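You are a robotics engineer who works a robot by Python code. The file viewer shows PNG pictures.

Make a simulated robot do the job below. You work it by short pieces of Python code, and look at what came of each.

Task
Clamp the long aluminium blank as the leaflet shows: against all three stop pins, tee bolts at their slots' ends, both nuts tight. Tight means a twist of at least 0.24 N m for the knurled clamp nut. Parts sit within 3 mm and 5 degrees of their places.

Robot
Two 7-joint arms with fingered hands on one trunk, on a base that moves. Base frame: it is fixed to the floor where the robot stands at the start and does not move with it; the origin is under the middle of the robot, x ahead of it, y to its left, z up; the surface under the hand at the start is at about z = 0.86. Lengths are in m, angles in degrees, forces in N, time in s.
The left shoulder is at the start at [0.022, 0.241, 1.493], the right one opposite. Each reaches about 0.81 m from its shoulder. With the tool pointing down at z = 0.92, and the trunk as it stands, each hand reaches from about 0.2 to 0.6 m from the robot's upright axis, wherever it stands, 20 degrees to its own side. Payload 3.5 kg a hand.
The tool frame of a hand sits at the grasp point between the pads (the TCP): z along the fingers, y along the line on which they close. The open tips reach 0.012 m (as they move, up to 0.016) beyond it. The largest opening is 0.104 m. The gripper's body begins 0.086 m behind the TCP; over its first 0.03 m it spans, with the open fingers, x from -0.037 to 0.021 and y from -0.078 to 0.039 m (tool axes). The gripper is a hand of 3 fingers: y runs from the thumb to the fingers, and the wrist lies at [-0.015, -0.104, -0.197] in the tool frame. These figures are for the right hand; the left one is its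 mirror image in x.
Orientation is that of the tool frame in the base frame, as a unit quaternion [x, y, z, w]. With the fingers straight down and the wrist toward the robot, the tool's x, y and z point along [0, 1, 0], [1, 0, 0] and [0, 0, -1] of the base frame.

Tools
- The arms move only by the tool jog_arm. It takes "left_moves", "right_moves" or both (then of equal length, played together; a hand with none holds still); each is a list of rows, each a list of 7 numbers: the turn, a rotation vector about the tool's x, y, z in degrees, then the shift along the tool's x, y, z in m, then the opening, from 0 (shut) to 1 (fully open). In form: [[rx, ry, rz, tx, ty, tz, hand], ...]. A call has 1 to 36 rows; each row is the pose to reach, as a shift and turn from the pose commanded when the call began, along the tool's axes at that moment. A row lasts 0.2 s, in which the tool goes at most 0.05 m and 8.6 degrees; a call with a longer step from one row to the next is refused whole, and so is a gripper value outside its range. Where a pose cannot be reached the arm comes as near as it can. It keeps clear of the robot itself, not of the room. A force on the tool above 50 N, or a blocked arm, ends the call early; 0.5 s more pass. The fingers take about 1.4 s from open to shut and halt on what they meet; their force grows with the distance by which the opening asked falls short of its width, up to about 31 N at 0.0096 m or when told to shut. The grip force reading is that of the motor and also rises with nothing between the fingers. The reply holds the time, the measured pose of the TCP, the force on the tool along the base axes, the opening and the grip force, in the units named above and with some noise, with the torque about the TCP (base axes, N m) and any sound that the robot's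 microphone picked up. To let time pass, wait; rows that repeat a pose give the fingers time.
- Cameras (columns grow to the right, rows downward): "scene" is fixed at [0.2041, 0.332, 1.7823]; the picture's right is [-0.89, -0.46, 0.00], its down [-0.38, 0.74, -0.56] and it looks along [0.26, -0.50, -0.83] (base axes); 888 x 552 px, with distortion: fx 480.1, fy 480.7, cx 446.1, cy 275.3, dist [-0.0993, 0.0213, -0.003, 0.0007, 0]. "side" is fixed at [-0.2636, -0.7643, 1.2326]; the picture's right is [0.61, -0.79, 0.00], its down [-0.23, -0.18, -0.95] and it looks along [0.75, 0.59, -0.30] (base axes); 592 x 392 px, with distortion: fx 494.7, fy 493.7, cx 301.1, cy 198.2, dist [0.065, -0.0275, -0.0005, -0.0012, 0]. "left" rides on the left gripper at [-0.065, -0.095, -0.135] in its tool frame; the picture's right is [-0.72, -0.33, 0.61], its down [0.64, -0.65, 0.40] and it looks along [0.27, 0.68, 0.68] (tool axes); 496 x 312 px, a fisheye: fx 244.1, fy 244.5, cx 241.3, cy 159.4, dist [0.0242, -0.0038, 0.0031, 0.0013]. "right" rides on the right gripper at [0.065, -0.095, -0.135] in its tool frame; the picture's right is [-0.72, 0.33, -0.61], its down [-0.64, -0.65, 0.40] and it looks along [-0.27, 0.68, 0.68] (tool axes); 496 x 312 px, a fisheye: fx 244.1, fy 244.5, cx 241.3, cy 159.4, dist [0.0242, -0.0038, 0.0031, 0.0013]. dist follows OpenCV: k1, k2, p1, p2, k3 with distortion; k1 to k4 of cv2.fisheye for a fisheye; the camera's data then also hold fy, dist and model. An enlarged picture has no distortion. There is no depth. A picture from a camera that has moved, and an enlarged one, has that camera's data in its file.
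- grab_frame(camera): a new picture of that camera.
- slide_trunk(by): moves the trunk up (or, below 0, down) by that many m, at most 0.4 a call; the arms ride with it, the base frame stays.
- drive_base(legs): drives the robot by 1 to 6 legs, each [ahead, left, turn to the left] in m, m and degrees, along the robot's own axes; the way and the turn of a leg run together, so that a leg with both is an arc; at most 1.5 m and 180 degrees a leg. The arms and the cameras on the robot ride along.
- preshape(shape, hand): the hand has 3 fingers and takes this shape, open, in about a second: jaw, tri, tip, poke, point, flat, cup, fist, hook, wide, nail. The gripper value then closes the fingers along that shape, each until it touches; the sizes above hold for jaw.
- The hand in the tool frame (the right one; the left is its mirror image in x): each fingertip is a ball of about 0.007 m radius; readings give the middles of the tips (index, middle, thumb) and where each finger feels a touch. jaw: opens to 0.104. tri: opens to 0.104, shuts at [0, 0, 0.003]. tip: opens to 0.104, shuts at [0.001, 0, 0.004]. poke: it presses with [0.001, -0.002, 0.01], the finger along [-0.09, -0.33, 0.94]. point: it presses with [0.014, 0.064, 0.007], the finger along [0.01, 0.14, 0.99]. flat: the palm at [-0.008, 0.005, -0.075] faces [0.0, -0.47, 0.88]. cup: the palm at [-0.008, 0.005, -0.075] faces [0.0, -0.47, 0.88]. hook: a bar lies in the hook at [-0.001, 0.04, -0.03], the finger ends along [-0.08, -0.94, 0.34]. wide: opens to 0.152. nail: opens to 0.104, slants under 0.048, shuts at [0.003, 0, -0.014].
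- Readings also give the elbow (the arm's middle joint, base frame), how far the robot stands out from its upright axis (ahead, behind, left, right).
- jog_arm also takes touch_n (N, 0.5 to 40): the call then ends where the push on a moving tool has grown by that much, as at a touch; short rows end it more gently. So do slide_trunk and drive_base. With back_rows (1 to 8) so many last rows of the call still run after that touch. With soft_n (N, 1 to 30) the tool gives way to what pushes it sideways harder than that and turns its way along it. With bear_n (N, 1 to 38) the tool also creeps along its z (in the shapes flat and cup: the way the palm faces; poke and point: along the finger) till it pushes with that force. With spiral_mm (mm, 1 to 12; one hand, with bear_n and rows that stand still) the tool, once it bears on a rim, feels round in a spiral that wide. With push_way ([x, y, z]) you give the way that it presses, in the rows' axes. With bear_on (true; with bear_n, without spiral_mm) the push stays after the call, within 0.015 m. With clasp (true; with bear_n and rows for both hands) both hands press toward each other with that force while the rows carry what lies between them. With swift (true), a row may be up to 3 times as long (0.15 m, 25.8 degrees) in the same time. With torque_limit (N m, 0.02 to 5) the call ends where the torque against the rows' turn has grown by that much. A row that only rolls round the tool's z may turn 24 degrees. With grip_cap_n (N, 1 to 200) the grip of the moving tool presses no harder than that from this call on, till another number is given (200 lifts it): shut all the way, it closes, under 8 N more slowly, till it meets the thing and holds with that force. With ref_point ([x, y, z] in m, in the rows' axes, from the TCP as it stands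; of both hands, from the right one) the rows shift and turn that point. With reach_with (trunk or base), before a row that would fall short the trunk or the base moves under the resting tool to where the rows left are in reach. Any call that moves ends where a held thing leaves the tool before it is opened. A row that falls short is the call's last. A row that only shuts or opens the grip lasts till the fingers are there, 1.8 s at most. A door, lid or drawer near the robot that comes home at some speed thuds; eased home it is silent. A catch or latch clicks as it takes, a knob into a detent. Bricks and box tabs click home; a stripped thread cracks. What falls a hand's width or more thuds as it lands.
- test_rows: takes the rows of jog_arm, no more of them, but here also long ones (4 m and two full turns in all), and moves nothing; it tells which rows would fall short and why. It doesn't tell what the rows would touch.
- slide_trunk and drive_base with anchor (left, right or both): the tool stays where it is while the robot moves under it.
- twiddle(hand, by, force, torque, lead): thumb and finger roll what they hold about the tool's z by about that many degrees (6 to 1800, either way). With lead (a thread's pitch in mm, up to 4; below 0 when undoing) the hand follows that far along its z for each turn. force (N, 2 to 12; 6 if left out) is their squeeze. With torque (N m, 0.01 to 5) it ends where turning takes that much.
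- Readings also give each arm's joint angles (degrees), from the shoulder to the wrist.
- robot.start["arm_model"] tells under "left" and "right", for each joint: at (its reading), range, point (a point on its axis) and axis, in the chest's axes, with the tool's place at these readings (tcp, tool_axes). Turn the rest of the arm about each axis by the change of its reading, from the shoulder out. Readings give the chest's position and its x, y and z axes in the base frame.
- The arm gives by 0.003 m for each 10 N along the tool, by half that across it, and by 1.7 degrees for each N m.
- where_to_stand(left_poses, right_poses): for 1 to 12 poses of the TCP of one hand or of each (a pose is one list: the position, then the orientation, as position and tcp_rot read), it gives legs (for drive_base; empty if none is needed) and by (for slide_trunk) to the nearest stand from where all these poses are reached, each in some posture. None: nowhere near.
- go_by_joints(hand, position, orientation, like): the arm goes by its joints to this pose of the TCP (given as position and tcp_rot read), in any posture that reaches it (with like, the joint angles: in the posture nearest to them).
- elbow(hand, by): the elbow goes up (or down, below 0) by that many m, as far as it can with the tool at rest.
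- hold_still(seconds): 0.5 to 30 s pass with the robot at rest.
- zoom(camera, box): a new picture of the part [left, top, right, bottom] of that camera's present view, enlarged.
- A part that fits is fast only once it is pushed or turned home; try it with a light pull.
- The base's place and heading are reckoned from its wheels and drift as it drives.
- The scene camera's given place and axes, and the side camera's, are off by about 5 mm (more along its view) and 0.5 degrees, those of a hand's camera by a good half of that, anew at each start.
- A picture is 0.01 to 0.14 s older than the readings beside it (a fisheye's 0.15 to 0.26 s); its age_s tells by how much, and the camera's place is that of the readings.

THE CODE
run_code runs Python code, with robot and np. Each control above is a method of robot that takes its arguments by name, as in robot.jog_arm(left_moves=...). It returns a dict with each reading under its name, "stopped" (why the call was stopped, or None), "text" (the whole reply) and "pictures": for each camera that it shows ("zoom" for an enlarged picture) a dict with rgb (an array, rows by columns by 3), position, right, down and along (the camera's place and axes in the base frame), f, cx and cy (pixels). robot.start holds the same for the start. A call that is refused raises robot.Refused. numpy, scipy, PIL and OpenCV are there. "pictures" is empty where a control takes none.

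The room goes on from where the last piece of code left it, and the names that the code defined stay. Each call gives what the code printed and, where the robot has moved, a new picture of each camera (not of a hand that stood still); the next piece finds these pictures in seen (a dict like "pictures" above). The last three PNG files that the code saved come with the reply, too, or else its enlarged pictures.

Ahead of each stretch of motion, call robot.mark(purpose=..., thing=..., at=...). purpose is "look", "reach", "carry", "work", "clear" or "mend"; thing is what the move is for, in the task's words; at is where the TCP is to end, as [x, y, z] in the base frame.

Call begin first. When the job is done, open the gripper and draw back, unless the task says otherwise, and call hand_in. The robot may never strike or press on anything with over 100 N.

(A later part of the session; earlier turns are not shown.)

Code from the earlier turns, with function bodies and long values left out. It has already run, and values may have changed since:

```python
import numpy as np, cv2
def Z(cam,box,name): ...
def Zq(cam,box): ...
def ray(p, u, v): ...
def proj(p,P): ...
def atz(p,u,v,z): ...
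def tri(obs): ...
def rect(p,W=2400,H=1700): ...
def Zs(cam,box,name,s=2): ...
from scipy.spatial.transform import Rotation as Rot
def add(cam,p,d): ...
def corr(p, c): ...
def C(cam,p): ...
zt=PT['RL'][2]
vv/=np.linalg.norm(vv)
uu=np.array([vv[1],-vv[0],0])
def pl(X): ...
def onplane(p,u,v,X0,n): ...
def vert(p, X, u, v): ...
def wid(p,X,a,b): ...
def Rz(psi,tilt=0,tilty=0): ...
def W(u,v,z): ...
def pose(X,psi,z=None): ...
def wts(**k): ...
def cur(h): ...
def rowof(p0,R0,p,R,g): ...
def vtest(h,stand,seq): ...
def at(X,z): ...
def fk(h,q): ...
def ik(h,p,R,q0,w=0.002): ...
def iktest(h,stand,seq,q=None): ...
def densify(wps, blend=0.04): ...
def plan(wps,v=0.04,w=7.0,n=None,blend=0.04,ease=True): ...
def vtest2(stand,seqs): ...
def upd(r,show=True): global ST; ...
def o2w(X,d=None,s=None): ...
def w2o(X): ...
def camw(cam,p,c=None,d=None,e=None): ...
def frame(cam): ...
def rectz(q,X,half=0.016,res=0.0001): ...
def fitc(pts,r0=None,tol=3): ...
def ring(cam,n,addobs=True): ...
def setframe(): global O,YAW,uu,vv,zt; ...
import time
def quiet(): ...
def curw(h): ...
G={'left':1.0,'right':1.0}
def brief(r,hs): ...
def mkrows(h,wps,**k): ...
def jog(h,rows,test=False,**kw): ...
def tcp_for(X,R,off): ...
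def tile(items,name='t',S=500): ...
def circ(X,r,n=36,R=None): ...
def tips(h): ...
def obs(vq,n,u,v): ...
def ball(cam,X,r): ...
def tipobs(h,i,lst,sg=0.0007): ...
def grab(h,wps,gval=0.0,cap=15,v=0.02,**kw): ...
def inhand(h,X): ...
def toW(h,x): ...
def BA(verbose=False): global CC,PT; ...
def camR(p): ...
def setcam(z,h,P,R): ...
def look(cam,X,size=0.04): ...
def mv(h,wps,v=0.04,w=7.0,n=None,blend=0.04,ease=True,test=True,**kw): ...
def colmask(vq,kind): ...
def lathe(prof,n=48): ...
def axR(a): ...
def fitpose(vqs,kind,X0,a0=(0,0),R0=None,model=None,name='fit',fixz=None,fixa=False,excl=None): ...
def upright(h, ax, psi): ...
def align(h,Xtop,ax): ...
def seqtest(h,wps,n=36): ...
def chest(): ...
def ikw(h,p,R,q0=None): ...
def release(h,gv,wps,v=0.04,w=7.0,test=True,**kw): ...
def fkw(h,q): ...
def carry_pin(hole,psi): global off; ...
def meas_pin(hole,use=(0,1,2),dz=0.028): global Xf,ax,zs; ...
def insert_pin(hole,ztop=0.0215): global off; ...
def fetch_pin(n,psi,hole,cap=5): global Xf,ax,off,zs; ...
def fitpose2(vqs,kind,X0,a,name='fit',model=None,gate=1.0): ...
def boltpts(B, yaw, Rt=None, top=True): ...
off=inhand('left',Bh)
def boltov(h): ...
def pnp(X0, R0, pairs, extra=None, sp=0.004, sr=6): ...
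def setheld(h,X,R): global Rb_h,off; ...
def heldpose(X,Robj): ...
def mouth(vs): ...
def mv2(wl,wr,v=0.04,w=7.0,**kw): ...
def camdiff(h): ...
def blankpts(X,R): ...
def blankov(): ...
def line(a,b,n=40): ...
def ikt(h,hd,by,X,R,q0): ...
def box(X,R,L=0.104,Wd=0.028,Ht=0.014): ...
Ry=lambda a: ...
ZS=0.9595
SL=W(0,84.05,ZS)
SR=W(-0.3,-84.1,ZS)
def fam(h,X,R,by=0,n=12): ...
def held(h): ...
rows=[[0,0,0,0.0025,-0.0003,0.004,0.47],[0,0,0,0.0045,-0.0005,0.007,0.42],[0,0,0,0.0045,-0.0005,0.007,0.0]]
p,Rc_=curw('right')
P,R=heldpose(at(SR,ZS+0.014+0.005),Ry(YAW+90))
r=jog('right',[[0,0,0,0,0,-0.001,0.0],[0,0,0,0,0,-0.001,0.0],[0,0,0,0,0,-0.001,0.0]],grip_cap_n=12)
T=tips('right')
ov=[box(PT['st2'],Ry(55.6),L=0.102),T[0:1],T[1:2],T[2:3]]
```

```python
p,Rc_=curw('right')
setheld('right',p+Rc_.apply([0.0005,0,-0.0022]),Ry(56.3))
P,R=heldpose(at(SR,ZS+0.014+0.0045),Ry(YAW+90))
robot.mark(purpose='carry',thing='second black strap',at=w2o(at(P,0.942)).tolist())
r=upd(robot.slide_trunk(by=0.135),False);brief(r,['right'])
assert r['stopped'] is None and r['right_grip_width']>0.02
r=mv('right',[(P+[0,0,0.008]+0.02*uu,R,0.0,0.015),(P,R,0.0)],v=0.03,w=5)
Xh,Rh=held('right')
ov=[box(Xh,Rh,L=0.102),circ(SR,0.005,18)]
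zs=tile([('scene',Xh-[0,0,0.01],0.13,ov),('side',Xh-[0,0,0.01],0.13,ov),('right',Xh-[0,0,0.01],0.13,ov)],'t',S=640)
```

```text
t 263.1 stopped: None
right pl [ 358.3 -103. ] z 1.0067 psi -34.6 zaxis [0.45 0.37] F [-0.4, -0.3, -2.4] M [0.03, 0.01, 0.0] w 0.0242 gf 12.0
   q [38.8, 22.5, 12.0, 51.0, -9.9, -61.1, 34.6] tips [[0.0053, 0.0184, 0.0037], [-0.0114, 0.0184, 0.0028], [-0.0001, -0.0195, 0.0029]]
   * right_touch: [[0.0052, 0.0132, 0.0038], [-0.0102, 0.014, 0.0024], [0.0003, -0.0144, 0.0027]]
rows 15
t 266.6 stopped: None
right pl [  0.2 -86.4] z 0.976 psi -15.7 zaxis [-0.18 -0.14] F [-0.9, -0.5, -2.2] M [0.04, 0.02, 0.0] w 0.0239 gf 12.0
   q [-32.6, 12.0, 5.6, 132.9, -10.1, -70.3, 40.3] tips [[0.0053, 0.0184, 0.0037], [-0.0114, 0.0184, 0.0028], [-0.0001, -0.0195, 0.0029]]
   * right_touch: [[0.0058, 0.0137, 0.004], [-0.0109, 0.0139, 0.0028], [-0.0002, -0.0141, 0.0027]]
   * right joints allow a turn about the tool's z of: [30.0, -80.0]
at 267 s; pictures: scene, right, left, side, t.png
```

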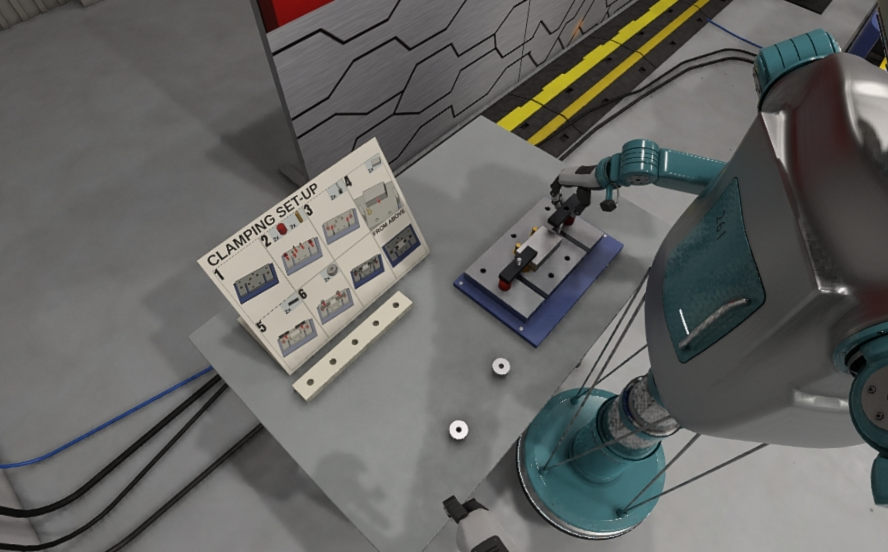

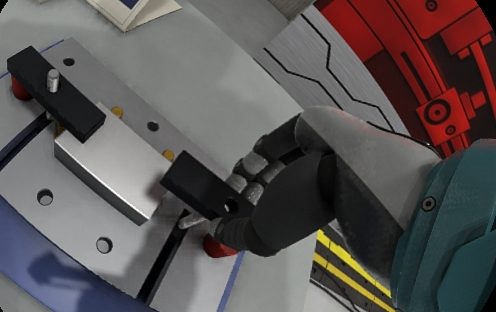

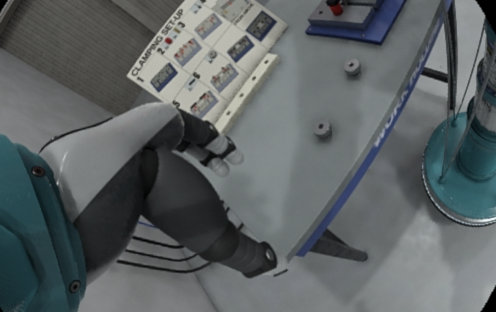

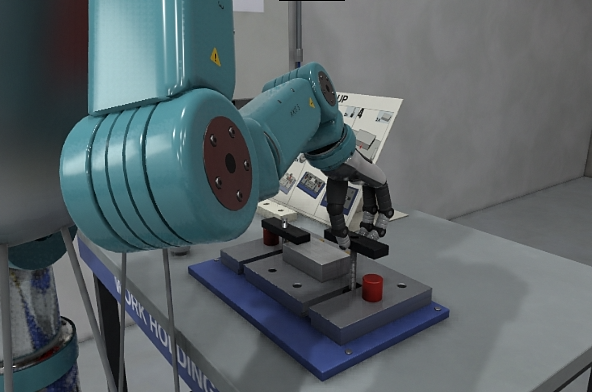

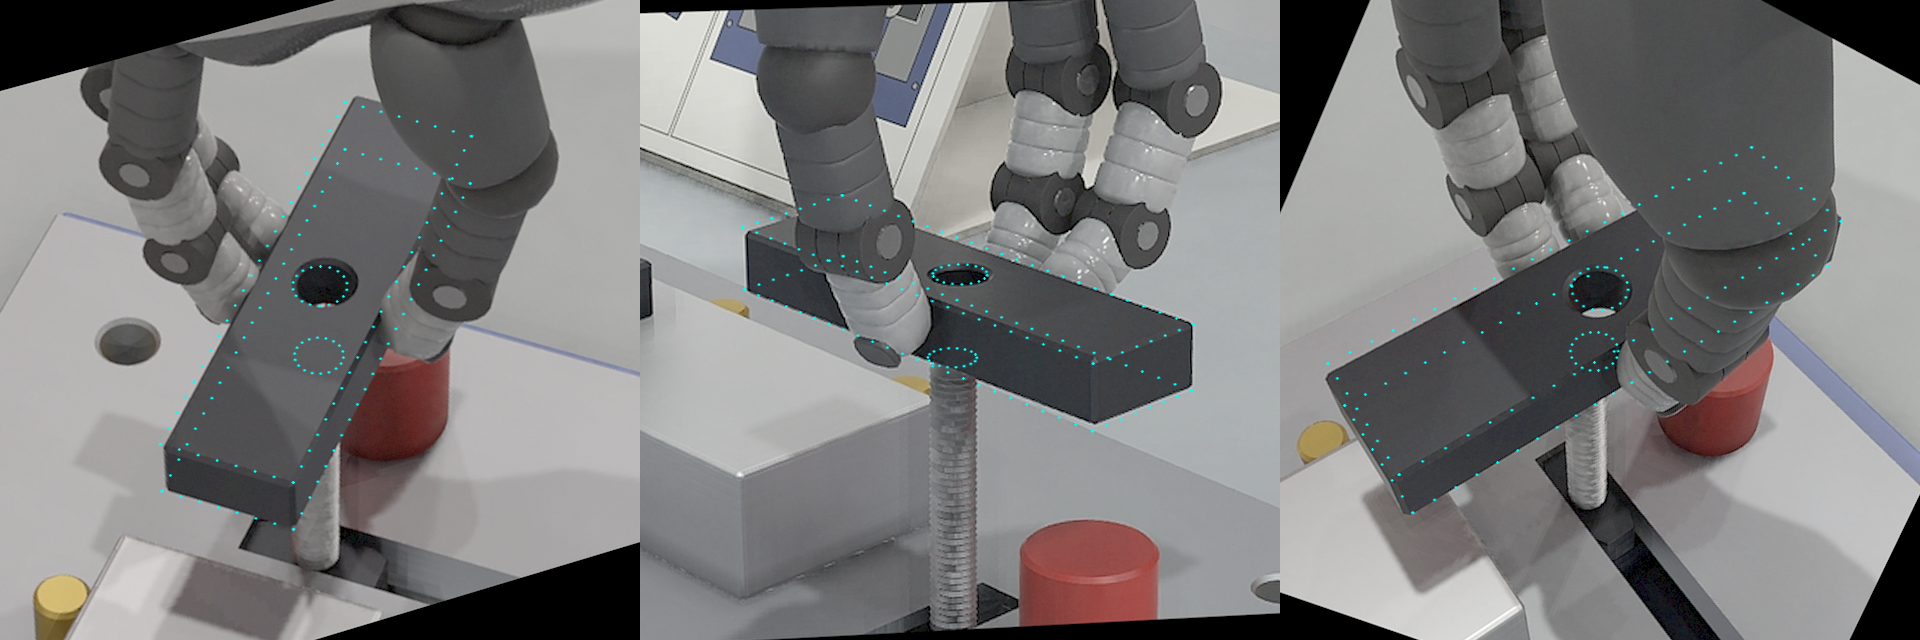

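```python
p,Rc_=curw('right')
c=0.0006*uu+0.0025*vv
dz=[0.001,0.0025,0.004,0.0055,0.007,0.009,0.012,0.016,0.021,0.026,0.030,0.032,0.0335,0.035,0.0365,0.038]
rows=[rowof(p,Rc_,p+c*min(1,(i+1)/2)-[0,0,z],Ry(0.8*min(1,(i+1)/2))*Rc_,0.0) for i,z in enumerate(dz)]
r=jog('right',rows,touch_n=4.5)
time.sleep(0.5)
Xh,Rh=held('right');print(pl(Xh))
TR=at(SR,zt+0.044)
ov=[box(TR,Ry(YAW+90),L=0.102),circ(SR,0.005,18)]
zs=tile([('scene',TR,0.13,ov),('side',TR,0.13,ov),('right',TR,0.13,ov)],'t',S=640)
```

```text
t 270.6 stopped: stopped in row 16 (right hand): the force on the tool changed by as much as was asked; the commanded pose now lies on the row's line, as far along as the tool got
right pl [  1.3 -85.1] z 0.9429 psi -14.9 zaxis [-0.18 -0.14] F [0.9, -1.2, -0.2] M [-0.01, -0.06, 0.02] w 0.0235 gf 11.8
   q [-32.6, 12.0, 3.8, 126.1, -12.0, -63.6, 42.4] tips [[0.0053, 0.0184, 0.0037], [-0.0127, 0.0182, 0.0037], [0.0014, -0.0193, 0.0036]]
   * right_touch: [[0.0059, 0.0128, 0.0037], [-0.012, 0.0133, 0.0039], [0.0011, -0.0152, 0.0035]]
   * right joints allow a turn about the tool's z of: [20.0, -70.0]
   * stopped in row 16 (right hand): the force on the tool changed by as much as was asked; the commanded pose now lies on the row's line, as far along as the tool got
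[  1.29   -84.6419  44.7255]
at 271 s; pictures: scene, right, side, t.png
```

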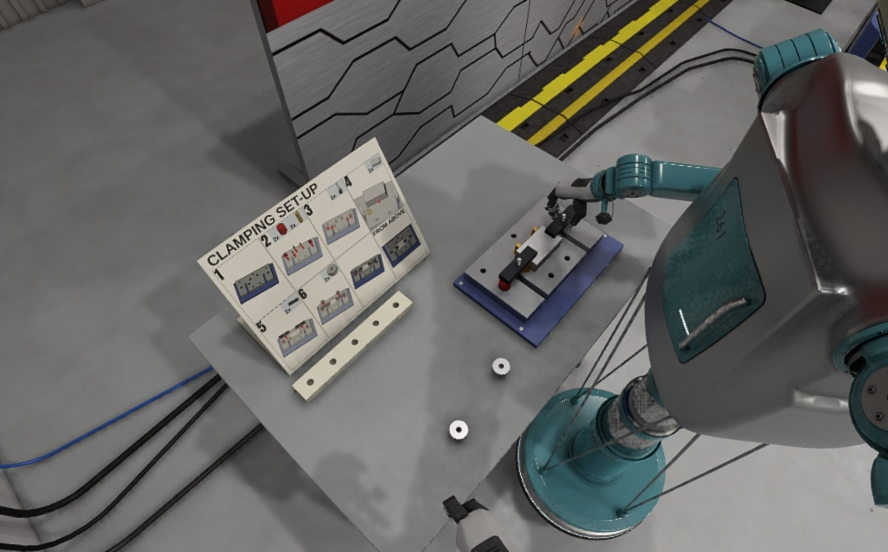

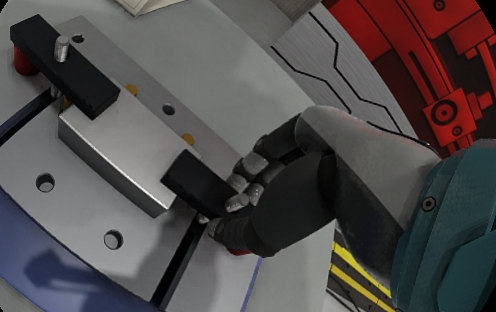

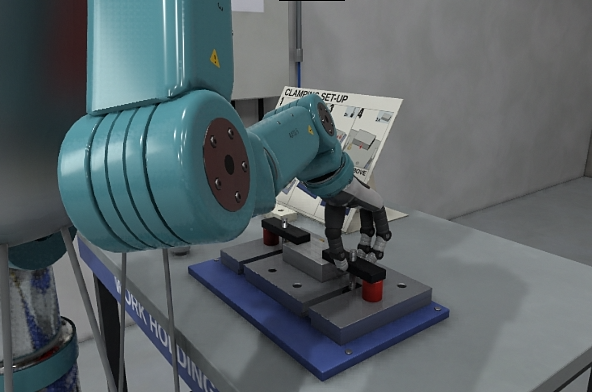

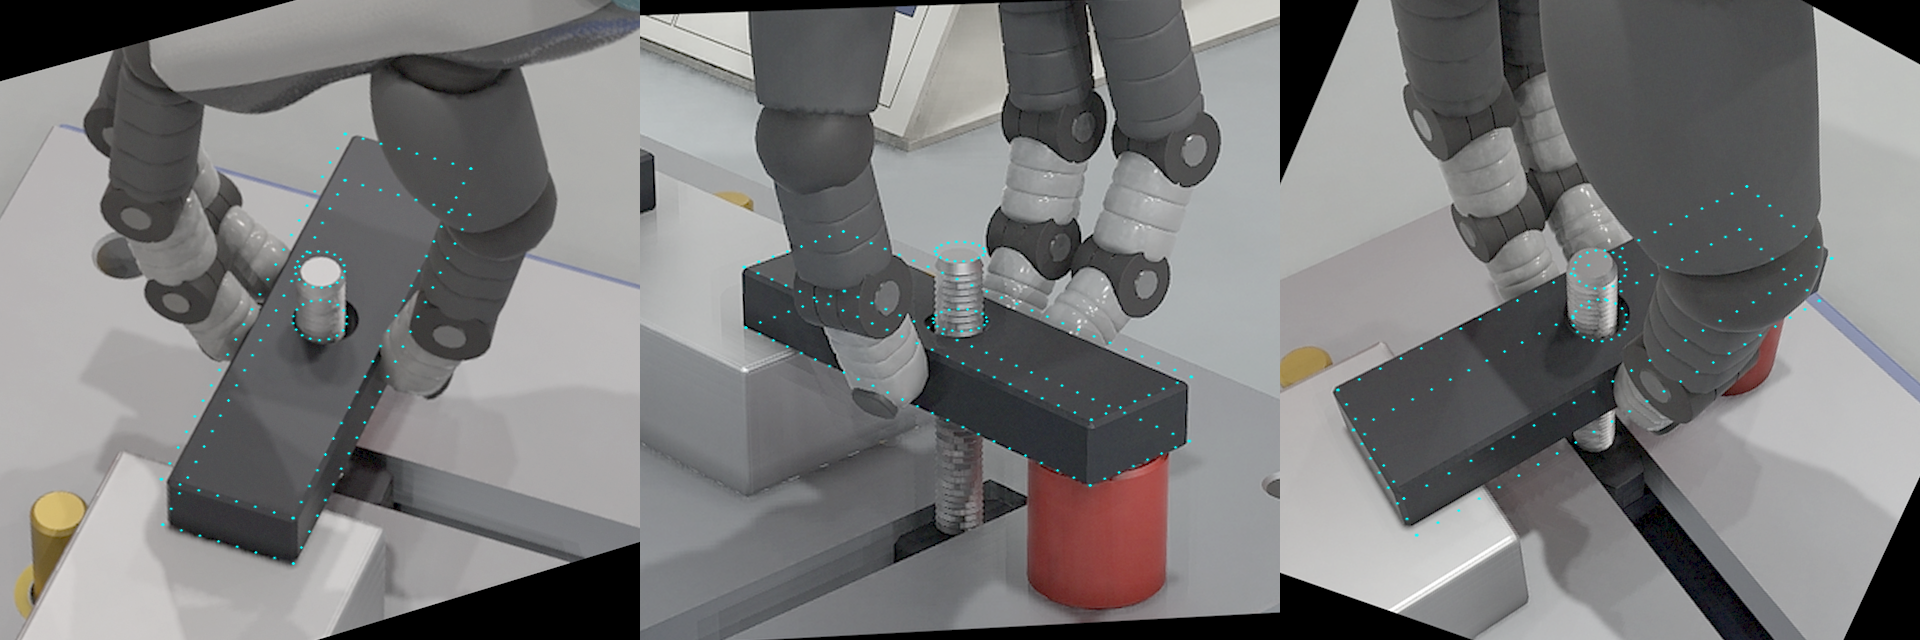

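```python
robot.mark(purpose='clear',thing='second black strap',at=w2o(at(SR,0.99)).tolist())
r=jog('right',[[0,0,0,0,0,0,0.5]])
p,Rc_=curw('right')
for psi in(30,45,60):
    R=Rz(psi);Pn=at(PT['nutA'],0.880)
    print(psi,seqtest('right',[(at(p,0.995),Rc_),(W(-60,170,0.99),Rz(psi-10)),(at(Pn,0.92),R),(Pn,R)]),ikw('right',Pn,R)[0].round(0))
    for o in fam('right',at(SR,0.98),R,0,2): print('  ',o)
ov=[box(TR-[0,0,0.0008],Ry(YAW+90),L=0.102,Ht=0.0132),circ(SR-[0,0,0.0008],0.005,18)]
zs=tile([('scene',TR,0.13,ov),('side',TR,0.13,ov),('side',SR-[0,0,0.008],0.035)],'t',S=640)
```

```text
t 272.2 stopped: None
right pl [  1.4 -85. ] z 0.9429 psi -14.9 zaxis [-0.18 -0.14] F [-0.8, -0.4, -0.1] M [0.02, 0.0, 0.01] w 0.0493 gf 0.0
   q [-32.6, 12.0, 3.8, 126.1, -11.9, -63.7, 42.3] tips [[0.0063, 0.0328, 0.0039], [-0.0113, 0.0328, 0.0038], [0.0008, -0.0334, 0.003]]
   * left_mean force: [0.31, 0.1, 0.11]
   * right_mean force: [0.15, 0.03, 0.22]
   * right joints allow a turn about the tool's z of: [20.0, -70.0]
30 every row is in reach [  8.   1. -50.  84. -19. -59.  45.]
   ([-38.0, 30.0, 14.0, 128.0, 34.0, -53.0, -4.0], [-283.0, -341.0, 301.0])
   ([-39.0, 34.0, 12.0, 128.0, 33.0, -50.0, 1.0], [-270.0, -354.0, 313.0])
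45 every row is in reach [  9.   5. -49.  85.  -7. -53.  27.]
   ([-35.0, 29.0, 18.0, 124.0, 50.0, -58.0, -28.0], [-274.0, -334.0, 293.0])
   ([-38.0, 38.0, 14.0, 124.0, 50.0, -50.0, -20.0], [-249.0, -362.0, 321.0])
60 every row is in reach [ 12.   8. -49.  84.   9. -49.   7.]
   ([-31.0, 31.0, 19.0, 120.0, 62.0, -65.0, -46.0], [-253.0, -332.0, 290.0])
   ([-34.0, 39.0, 15.0, 120.0, 64.0, -57.0, -41.0], [-233.0, -357.0, 316.0])
at 272 s; pictures: scene, right, side, t.png
```

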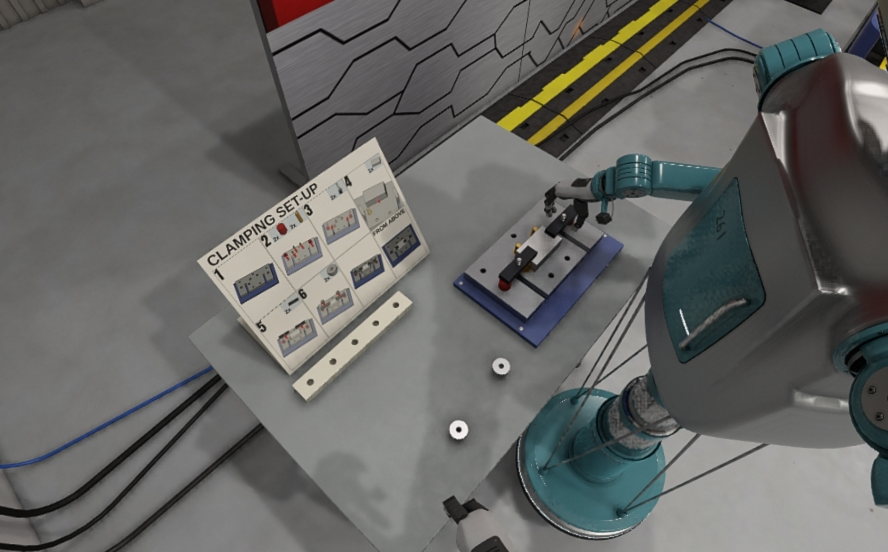

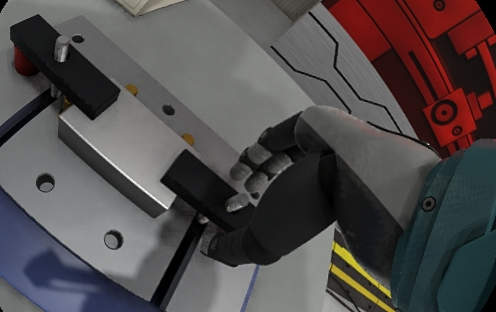

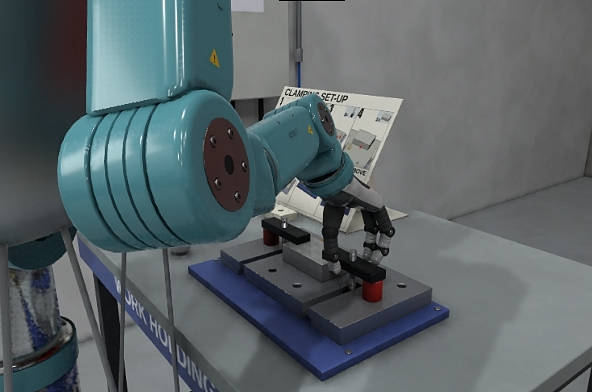

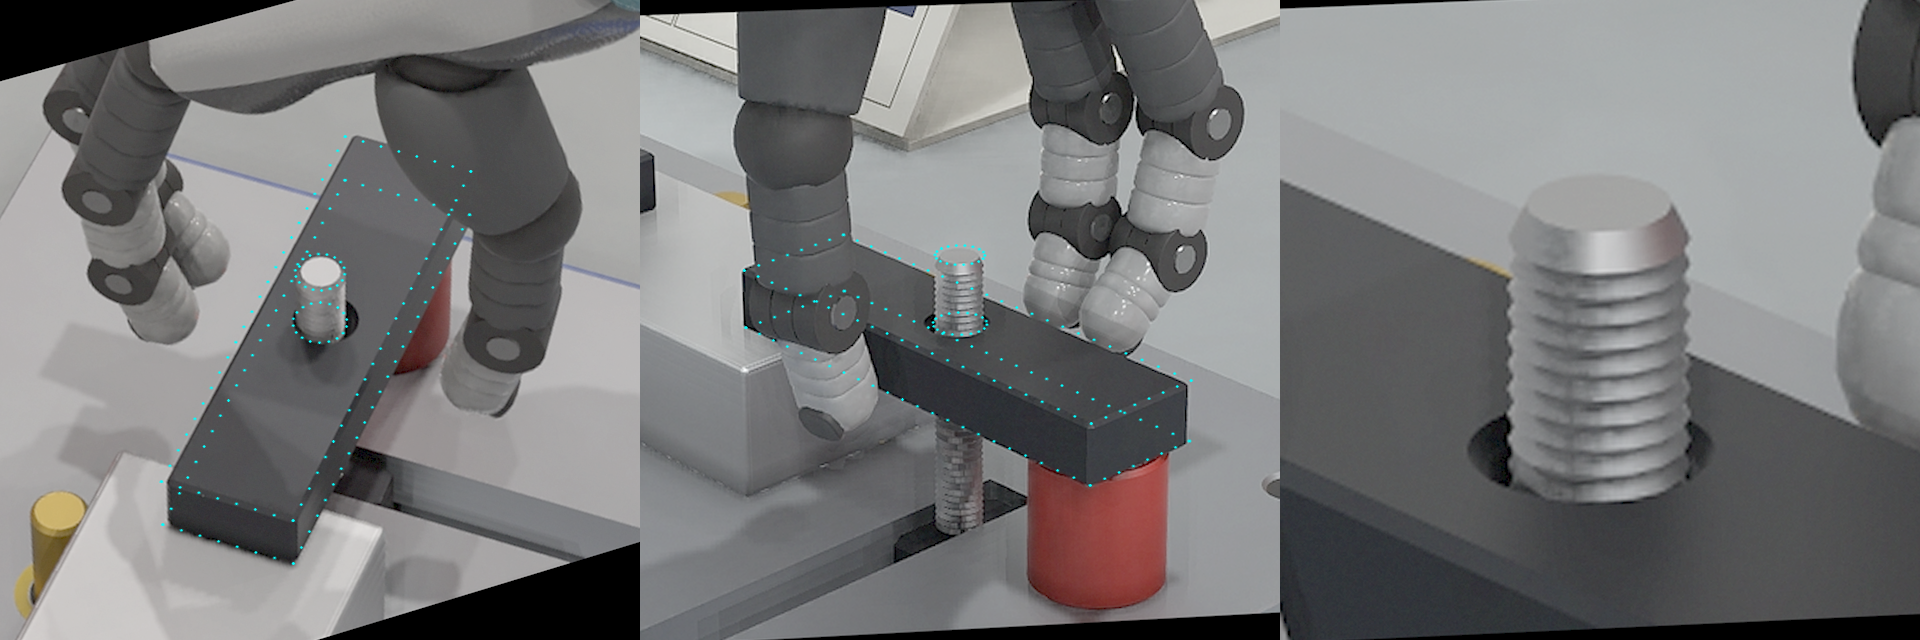

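```python
p,Rc_=curw('right')
R=Rz(50);Pn=at(PT['nutA'],0.905)
robot.mark(purpose='reach',thing='first knurled clamp nut',at=w2o(at(Pn,0.880)).tolist())
r=mv('right',[(at(p,0.997),Rc_,0.5,0.018),(W(-70,175,0.992),Rz(36),0.6,0.04),(at(Pn,0.935),R,0.7,0.02),(Pn,R,0.7)],v=0.04)
r=upd(robot.preshape(shape='tip',hand='right'),False);G['right']=1.0;brief(r,['right'])
GAM=0.75
def nutpts(X,R=None,r=0.018):
    R=Rot.identity() if R is None else R
    return X+R.apply(np.vstack([circ([0,0,0],r,36),circ([0,0,-0.013],r,36),circ([0,0,-0.022],0.013,24),circ([0,0,0],0.005,12)]))
T=tips('right');ov=[nutpts(PT['nutA']),T[0:1],T[2:3]]
print(inhand('right',PT['nutA']))
zs=tile([('scene',PT['nutA'],0.07,ov),('side',PT['nutA'],0.07,ov),('right',PT['nutA'],0.07,ov),('left',PT['nutA'],0.07,ov)],'t',S=480)
GAM=0.55
zs2=tile([('scene',W(0,0,0.935),0.32),('side',W(0,0,0.935),0.32)],'t2',S=800)
```

```text
rows 15
t 275.7 stopped: None
right pl [-110.9  267.2] z 0.9053 psi 50.4 zaxis [0. 0.] F [-0.5, -1.3, 0.4] M [0.0, -0.02, 0.02] w 0.0738 gf 0.1
   q [10.5, 7.6, -49.8, 91.2, -0.5, -56.4, 21.1] tips [[0.0056, 0.0429, 0.0049], [-0.0111, 0.043, 0.0036], [-0.0003, -0.0445, 0.0031]]
   * right joints allow a turn about the tool's z of: [20.0, -120.0]
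t 276.6 stopped: None
right pl [-111.1  267.2] z 0.9052 psi 50.2 zaxis [0.04 0.11] F [0.3, 0.9, -0.4] M [-0.01, 0.01, 0.03] w 0.1007 gf 0.0
   q [10.5, 7.5, -49.8, 91.2, -0.5, -56.4, 21.1] tips [[-0.0006, 0.0564, 0.0029], [-0.0095, -0.0043, -0.0427], [0.0004, -0.059, 0.0019]]
[-0.0024  0.0013  0.0228]
at 277 s; pictures: scene, right, side, t.png, t2.png
```

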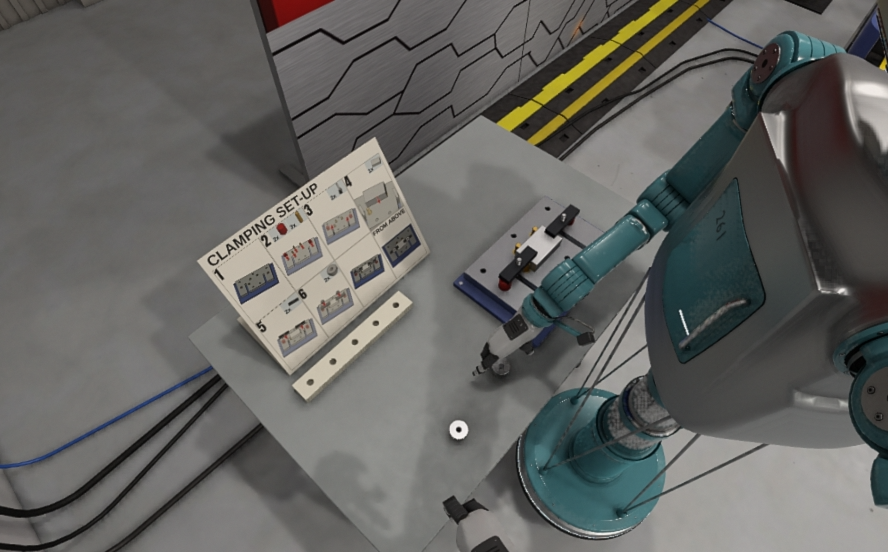

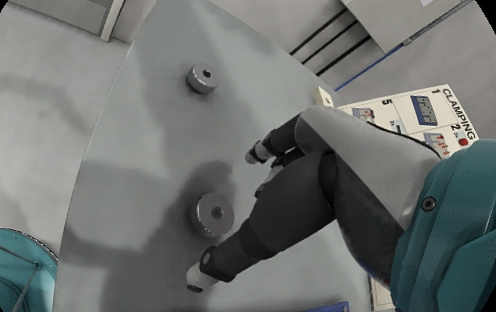

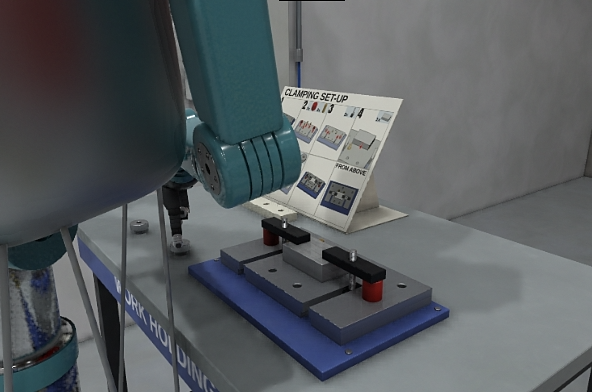

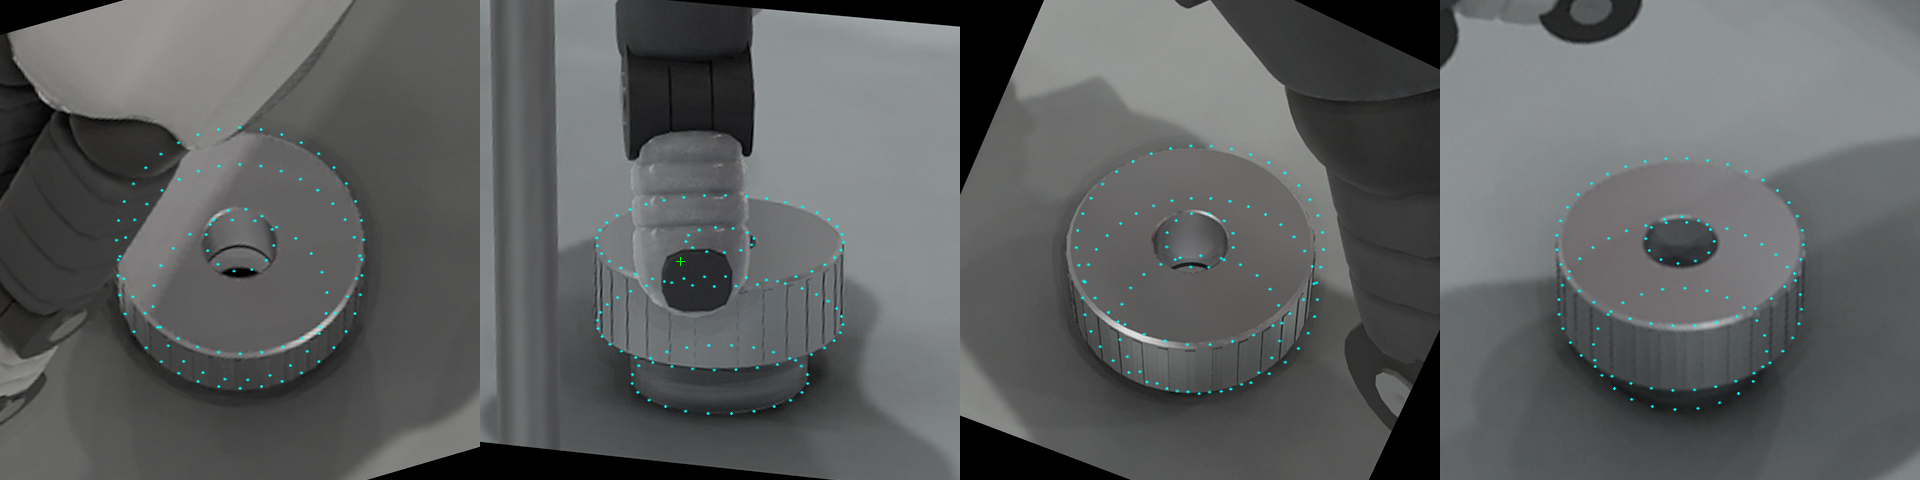

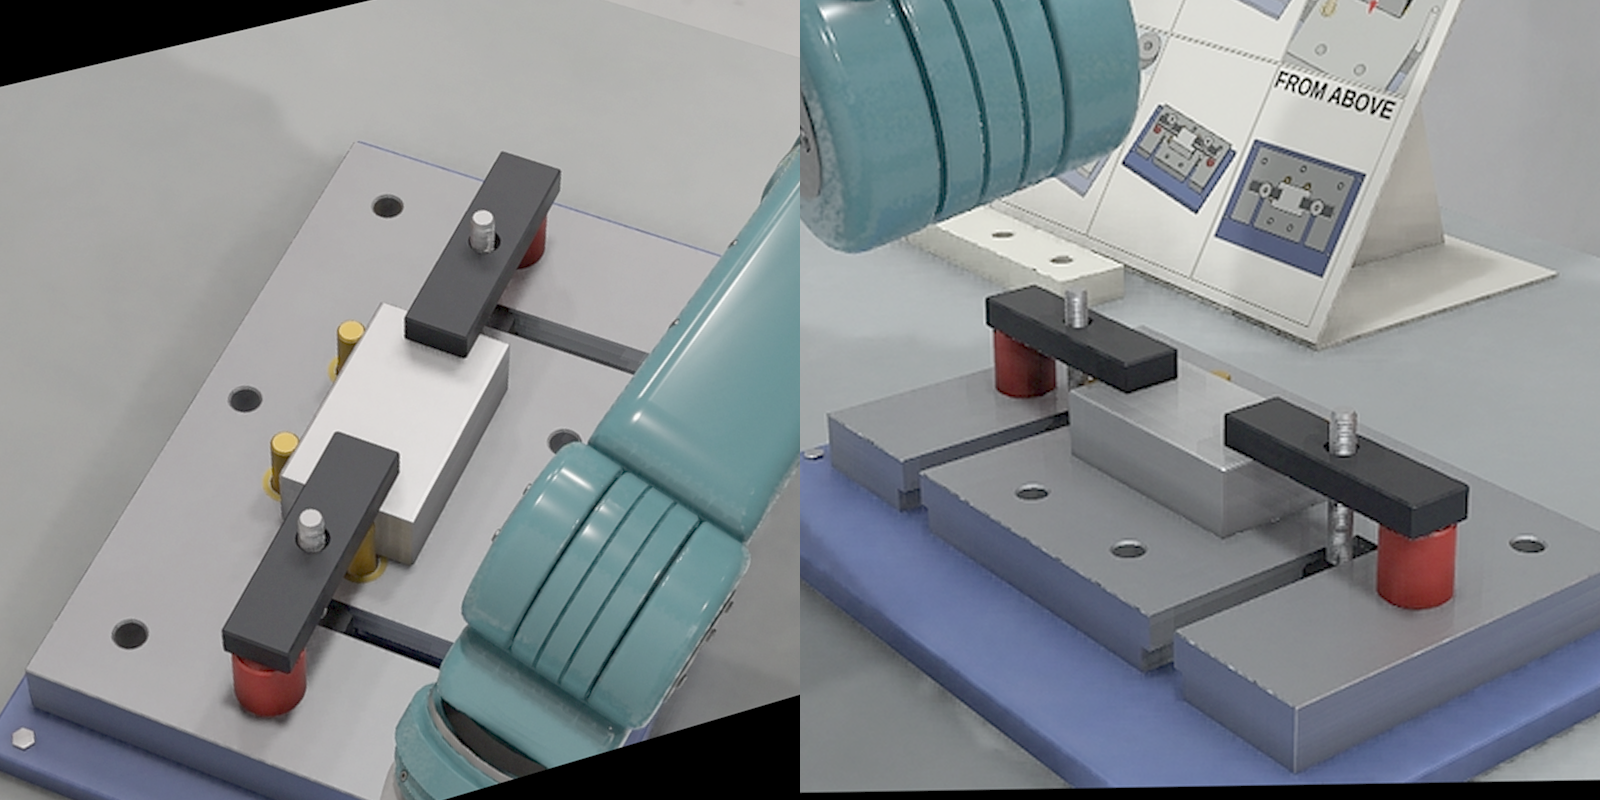

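```python
GAM=0.75
S0=[at(SL,0.9585),at(SR,0.9585)]
zst=tile([('scene',S0[0],0.03,[circ(S0[0],0.004,16)]),('side',S0[0],0.03,[circ(S0[0],0.004,16)]),('scene',S0[1],0.03,[circ(S0[1],0.004,16)]),('side',S0[1],0.03,[circ(S0[1],0.004,16)])],'t2',S=480)
rows=[[0,0,0,-0.0003,0.0005,0.005,0.88],[0,0,0,-0.0006,0.001,0.012,0.75],[0,0,0,-0.0008,0.0015,0.019,0.62],[0,0,0,-0.0008,0.0015,0.024,0.52],[0,0,0,-0.0008,0.0015,0.026,0.48]]
r=jog('right',rows);time.sleep(0.6)
T=tips('right');ov=[nutpts(PT['nutA']),T[0:1],T[2:3]]
print(inhand('right',PT['nutA']))
zs=tile([('scene',PT['nutA'],0.09,ov),('side',PT['nutA'],0.09,ov),('right',PT['nutA'],0.09,ov),('left',PT['nutA'],0.09,ov)],'t',S=480)
```

```text
t 278.1 stopped: None
right pl [-107.7  267.4] z 0.8799 psi 50.2 zaxis [0.04 0.11] F [-0.5, -0.8, 0.6] M [0.01, 0.02, 0.01] w 0.0496 gf 0.1
   q [10.6, 6.5, -49.9, 85.0, -1.2, -51.0, 21.3] tips [[-0.0004, 0.0301, 0.004], [-0.0091, -0.004, -0.0468], [0.0001, -0.0336, 0.0027]]
   * right joints allow a turn about the tool's z of: [20.0, -100.0]
[ 0.0006 -0.0003 -0.0025]
at 278 s; pictures: scene, right, side, t2.png, t.png
```

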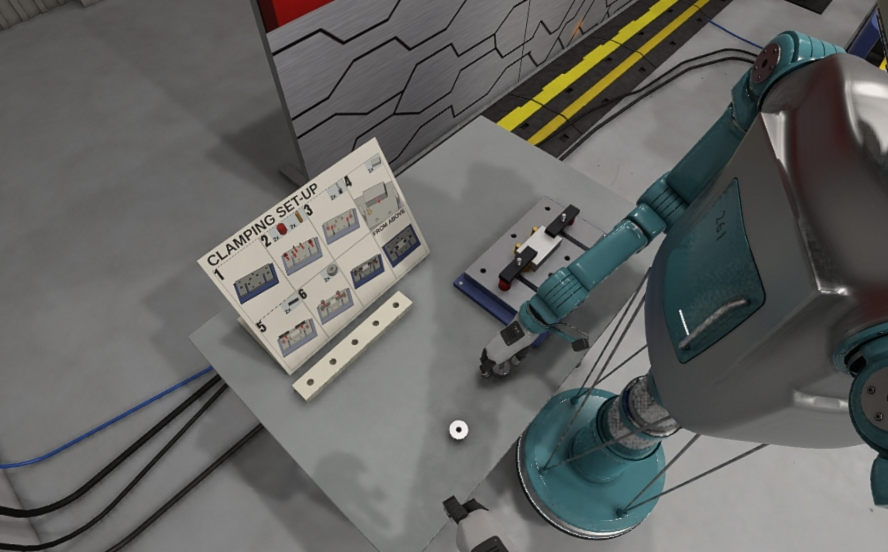

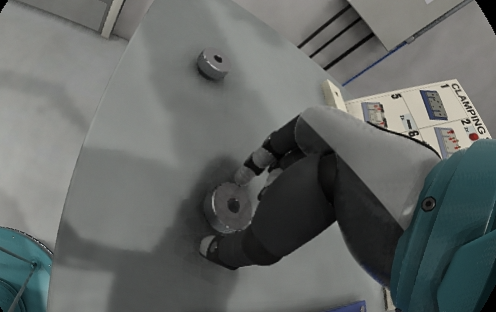

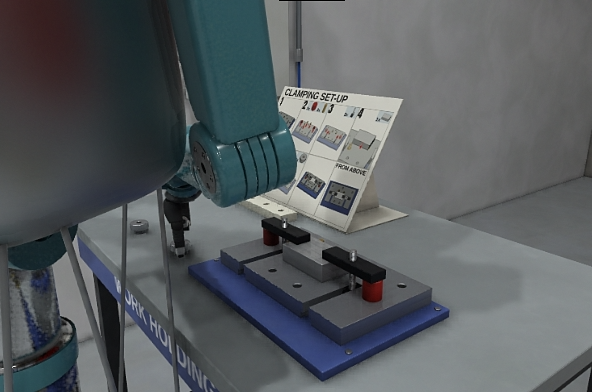

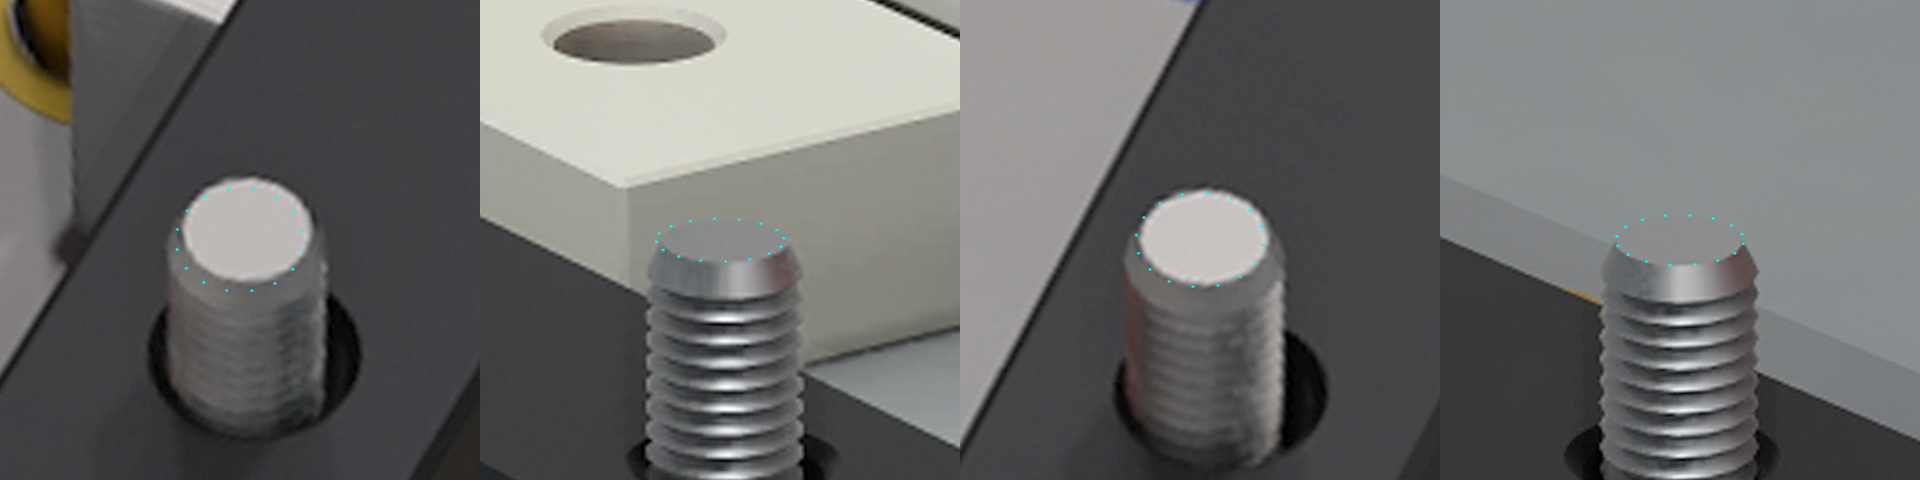

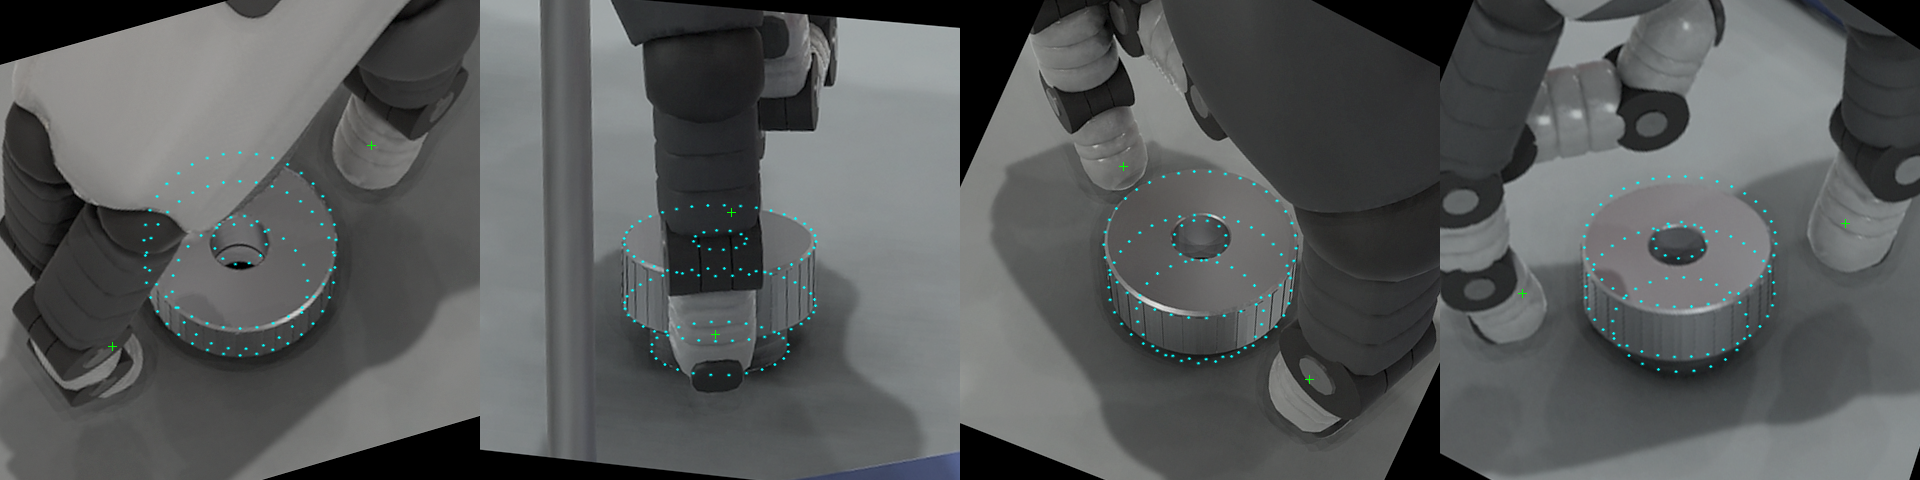

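```python
SLt=tri([(zst[0],248,230),(zst[1],244,240)]);SRt=tri([(zst[2],244,237),(zst[3],240,240)]);print(pl(SLt[0]),SLt,pl(SRt[0]),SRt)
SLt=SLt[0];SRt=SRt[0]
r=jog('right',[[0,0,0,0,0,0,0.0]],grip_cap_n=7);time.sleep(0.4)
T=tips('right');ov=[nutpts(PT['nutA']),T[0:1],T[2:3]]
print(inhand('right',PT['nutA']))
zs=tile([('scene',PT['nutA'],0.09,ov),('side',PT['nutA'],0.09,ov),('right',PT['nutA'],0.09,ov),('left',PT['nutA'],0.09,ov)],'t',S=480)
p,Rc_=curw('right')
for psi in (50,70,90):
    Pt=at(SRt,0.9585+0.022+0.004-0.0028)
    print(psi,seqtest('right',[(at(p,0.93),Rc_),(W(-75,190,0.995),Rc_),(at(Pt,0.99),Rz(psi)),(Pt,Rz(psi)),(Pt-[0,0,0.007],Rz(psi-45)),(Pt-[0,0,0.008],Rz(0))]))
```

```text
[-0.2036 83.2901 58.3498] (array([ 0.3311, -0.262 ,  0.9587]), array([0., 0.])) [ -0.5006 -84.3373  58.2151] (array([ 0.2877, -0.4239,  0.9586]), array([0., 0.]))
t 279.6 stopped: None
right pl [-107.7  267.5] z 0.8801 psi 50.2 zaxis [0.04 0.11] F [-0.2, -0.6, 0.4] M [-0.01, 0.01, 0.02] w 0.0295 gf 6.9
   q [10.6, 6.6, -49.9, 85.0, -1.1, -51.1, 21.3] tips [[0.0, 0.0216, 0.0045], [-0.0094, -0.0041, -0.0523], [-0.0002, -0.0239, 0.003]]
   * left_mean force: [0.02, 0.11, 0.0]
   * right_mean force: [0.05, 0.26, 0.24]
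   * right_touch: [[-0.0012, 0.0166, 0.0046], -, [0.0006, -0.0186, 0.003]]
   * right joints allow a turn about the tool's z of: [20.0, -100.0]
[ 0.0006 -0.0004 -0.0023]
50 every row is in reach
70 every row is in reach
90 every row is in reach
at 280 s; pictures: scene, right, side, t.png
```

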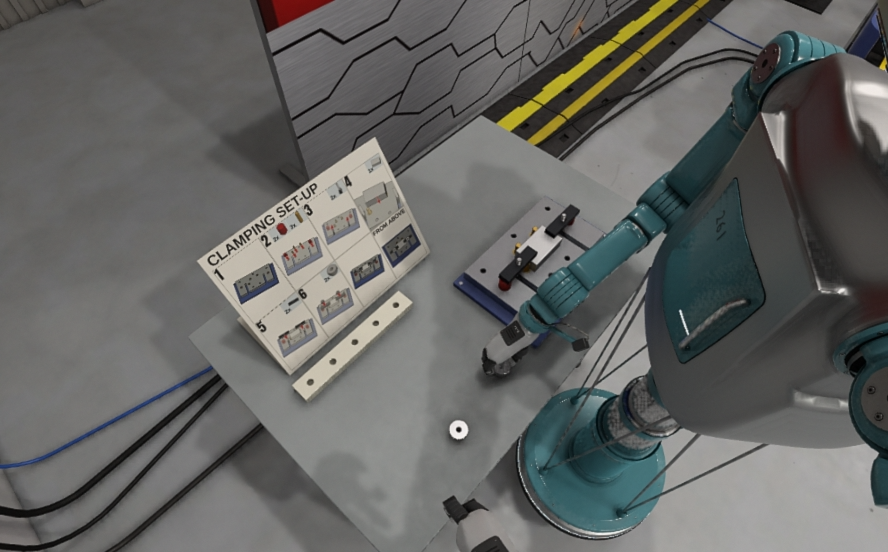

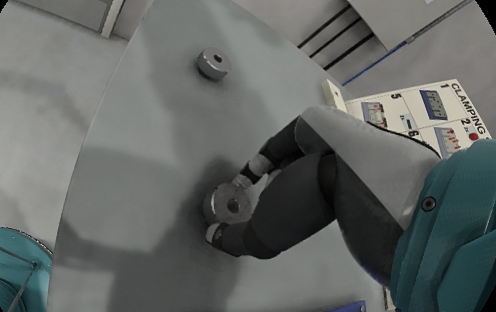

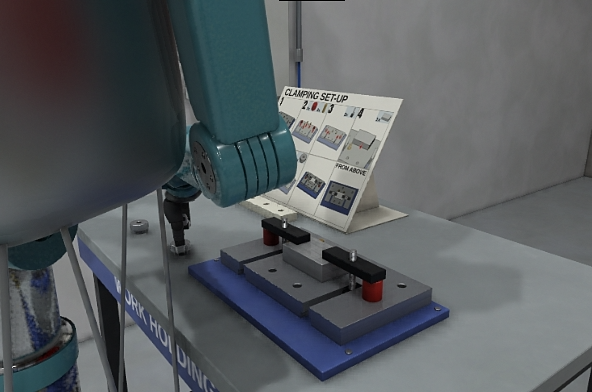

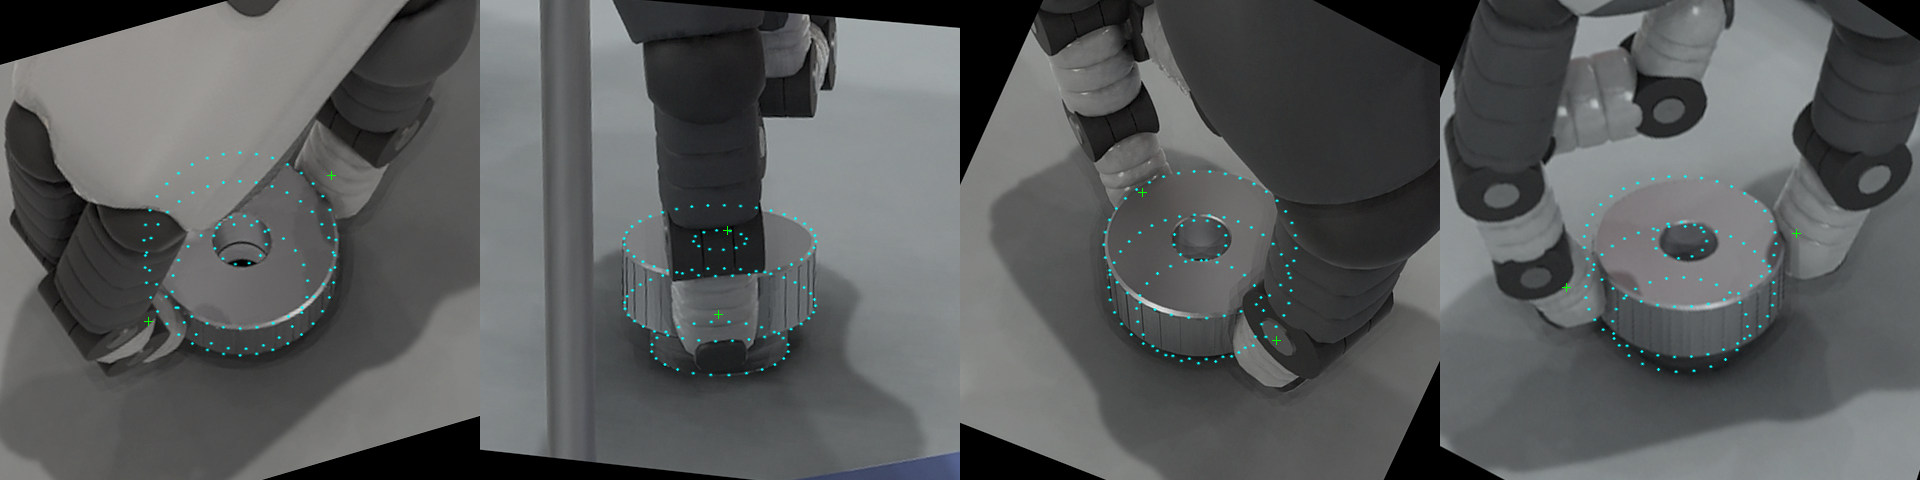

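```python
p,Rc_=curw('right')
setheld('right',p+Rc_.apply([0.0002,-0.0008,-0.0023]),Ry(0))
R=Rz(80);P=at(SRt,0.9586+0.022+0.004)-R.apply(off)
robot.mark(purpose='carry',thing='first knurled clamp nut',at=w2o(P).tolist())
rows=[rowof(p,Rc_,p+[0,0,z],Rc_,0.0) for z in (0.003,0.009)]
pl_=plan([(p+[0,0,0.009],Rc_,0.0),(at(p,0.935),Rc_,0.0,0.025),(W(-75,185,0.997),Rz(56),0.0,0.05),(P+[0,0,0.008]+0.02*vv,R,0.0,0.015),(P,R,0.0)],v=0.03,w=5)
rows+=[rowof(p,Rc_,*a) for a in pl_];print(len(rows))
r=jog('right',rows,True);time.sleep(0.9)
Xh,Rh=held('right')
ov=[nutpts(Xh,Rh),circ(SRt,0.004,16)]
C=Xh-[0,0,0.015]
zs=tile([('scene',C,0.08,ov),('side',C,0.08,ov),('right',C,0.08,ov)],'t',S=640)
```

```text
19
t 283.8 stopped: None
right pl [ -2.2 -85.1] z 0.9815 psi 79.9 zaxis [0.01 0.11] F [-0.4, -0.7, -0.4] M [-0.01, 0.01, 0.01] w 0.0299 gf 6.8
   q [-7.3, 83.4, -38.9, 113.7, 101.5, -22.4, -60.3] tips [[0.0, 0.0216, 0.0045], [-0.0091, -0.0029, -0.0579], [-0.0002, -0.0239, 0.003]]
   * right_touch: [[-0.0009, 0.0156, 0.0045], -, [0.0005, -0.0195, 0.0032]]
   * right joints allow a turn about the tool's z of: [0.0, -210.0]
at 284 s; pictures: scene, right, side, t.png
```

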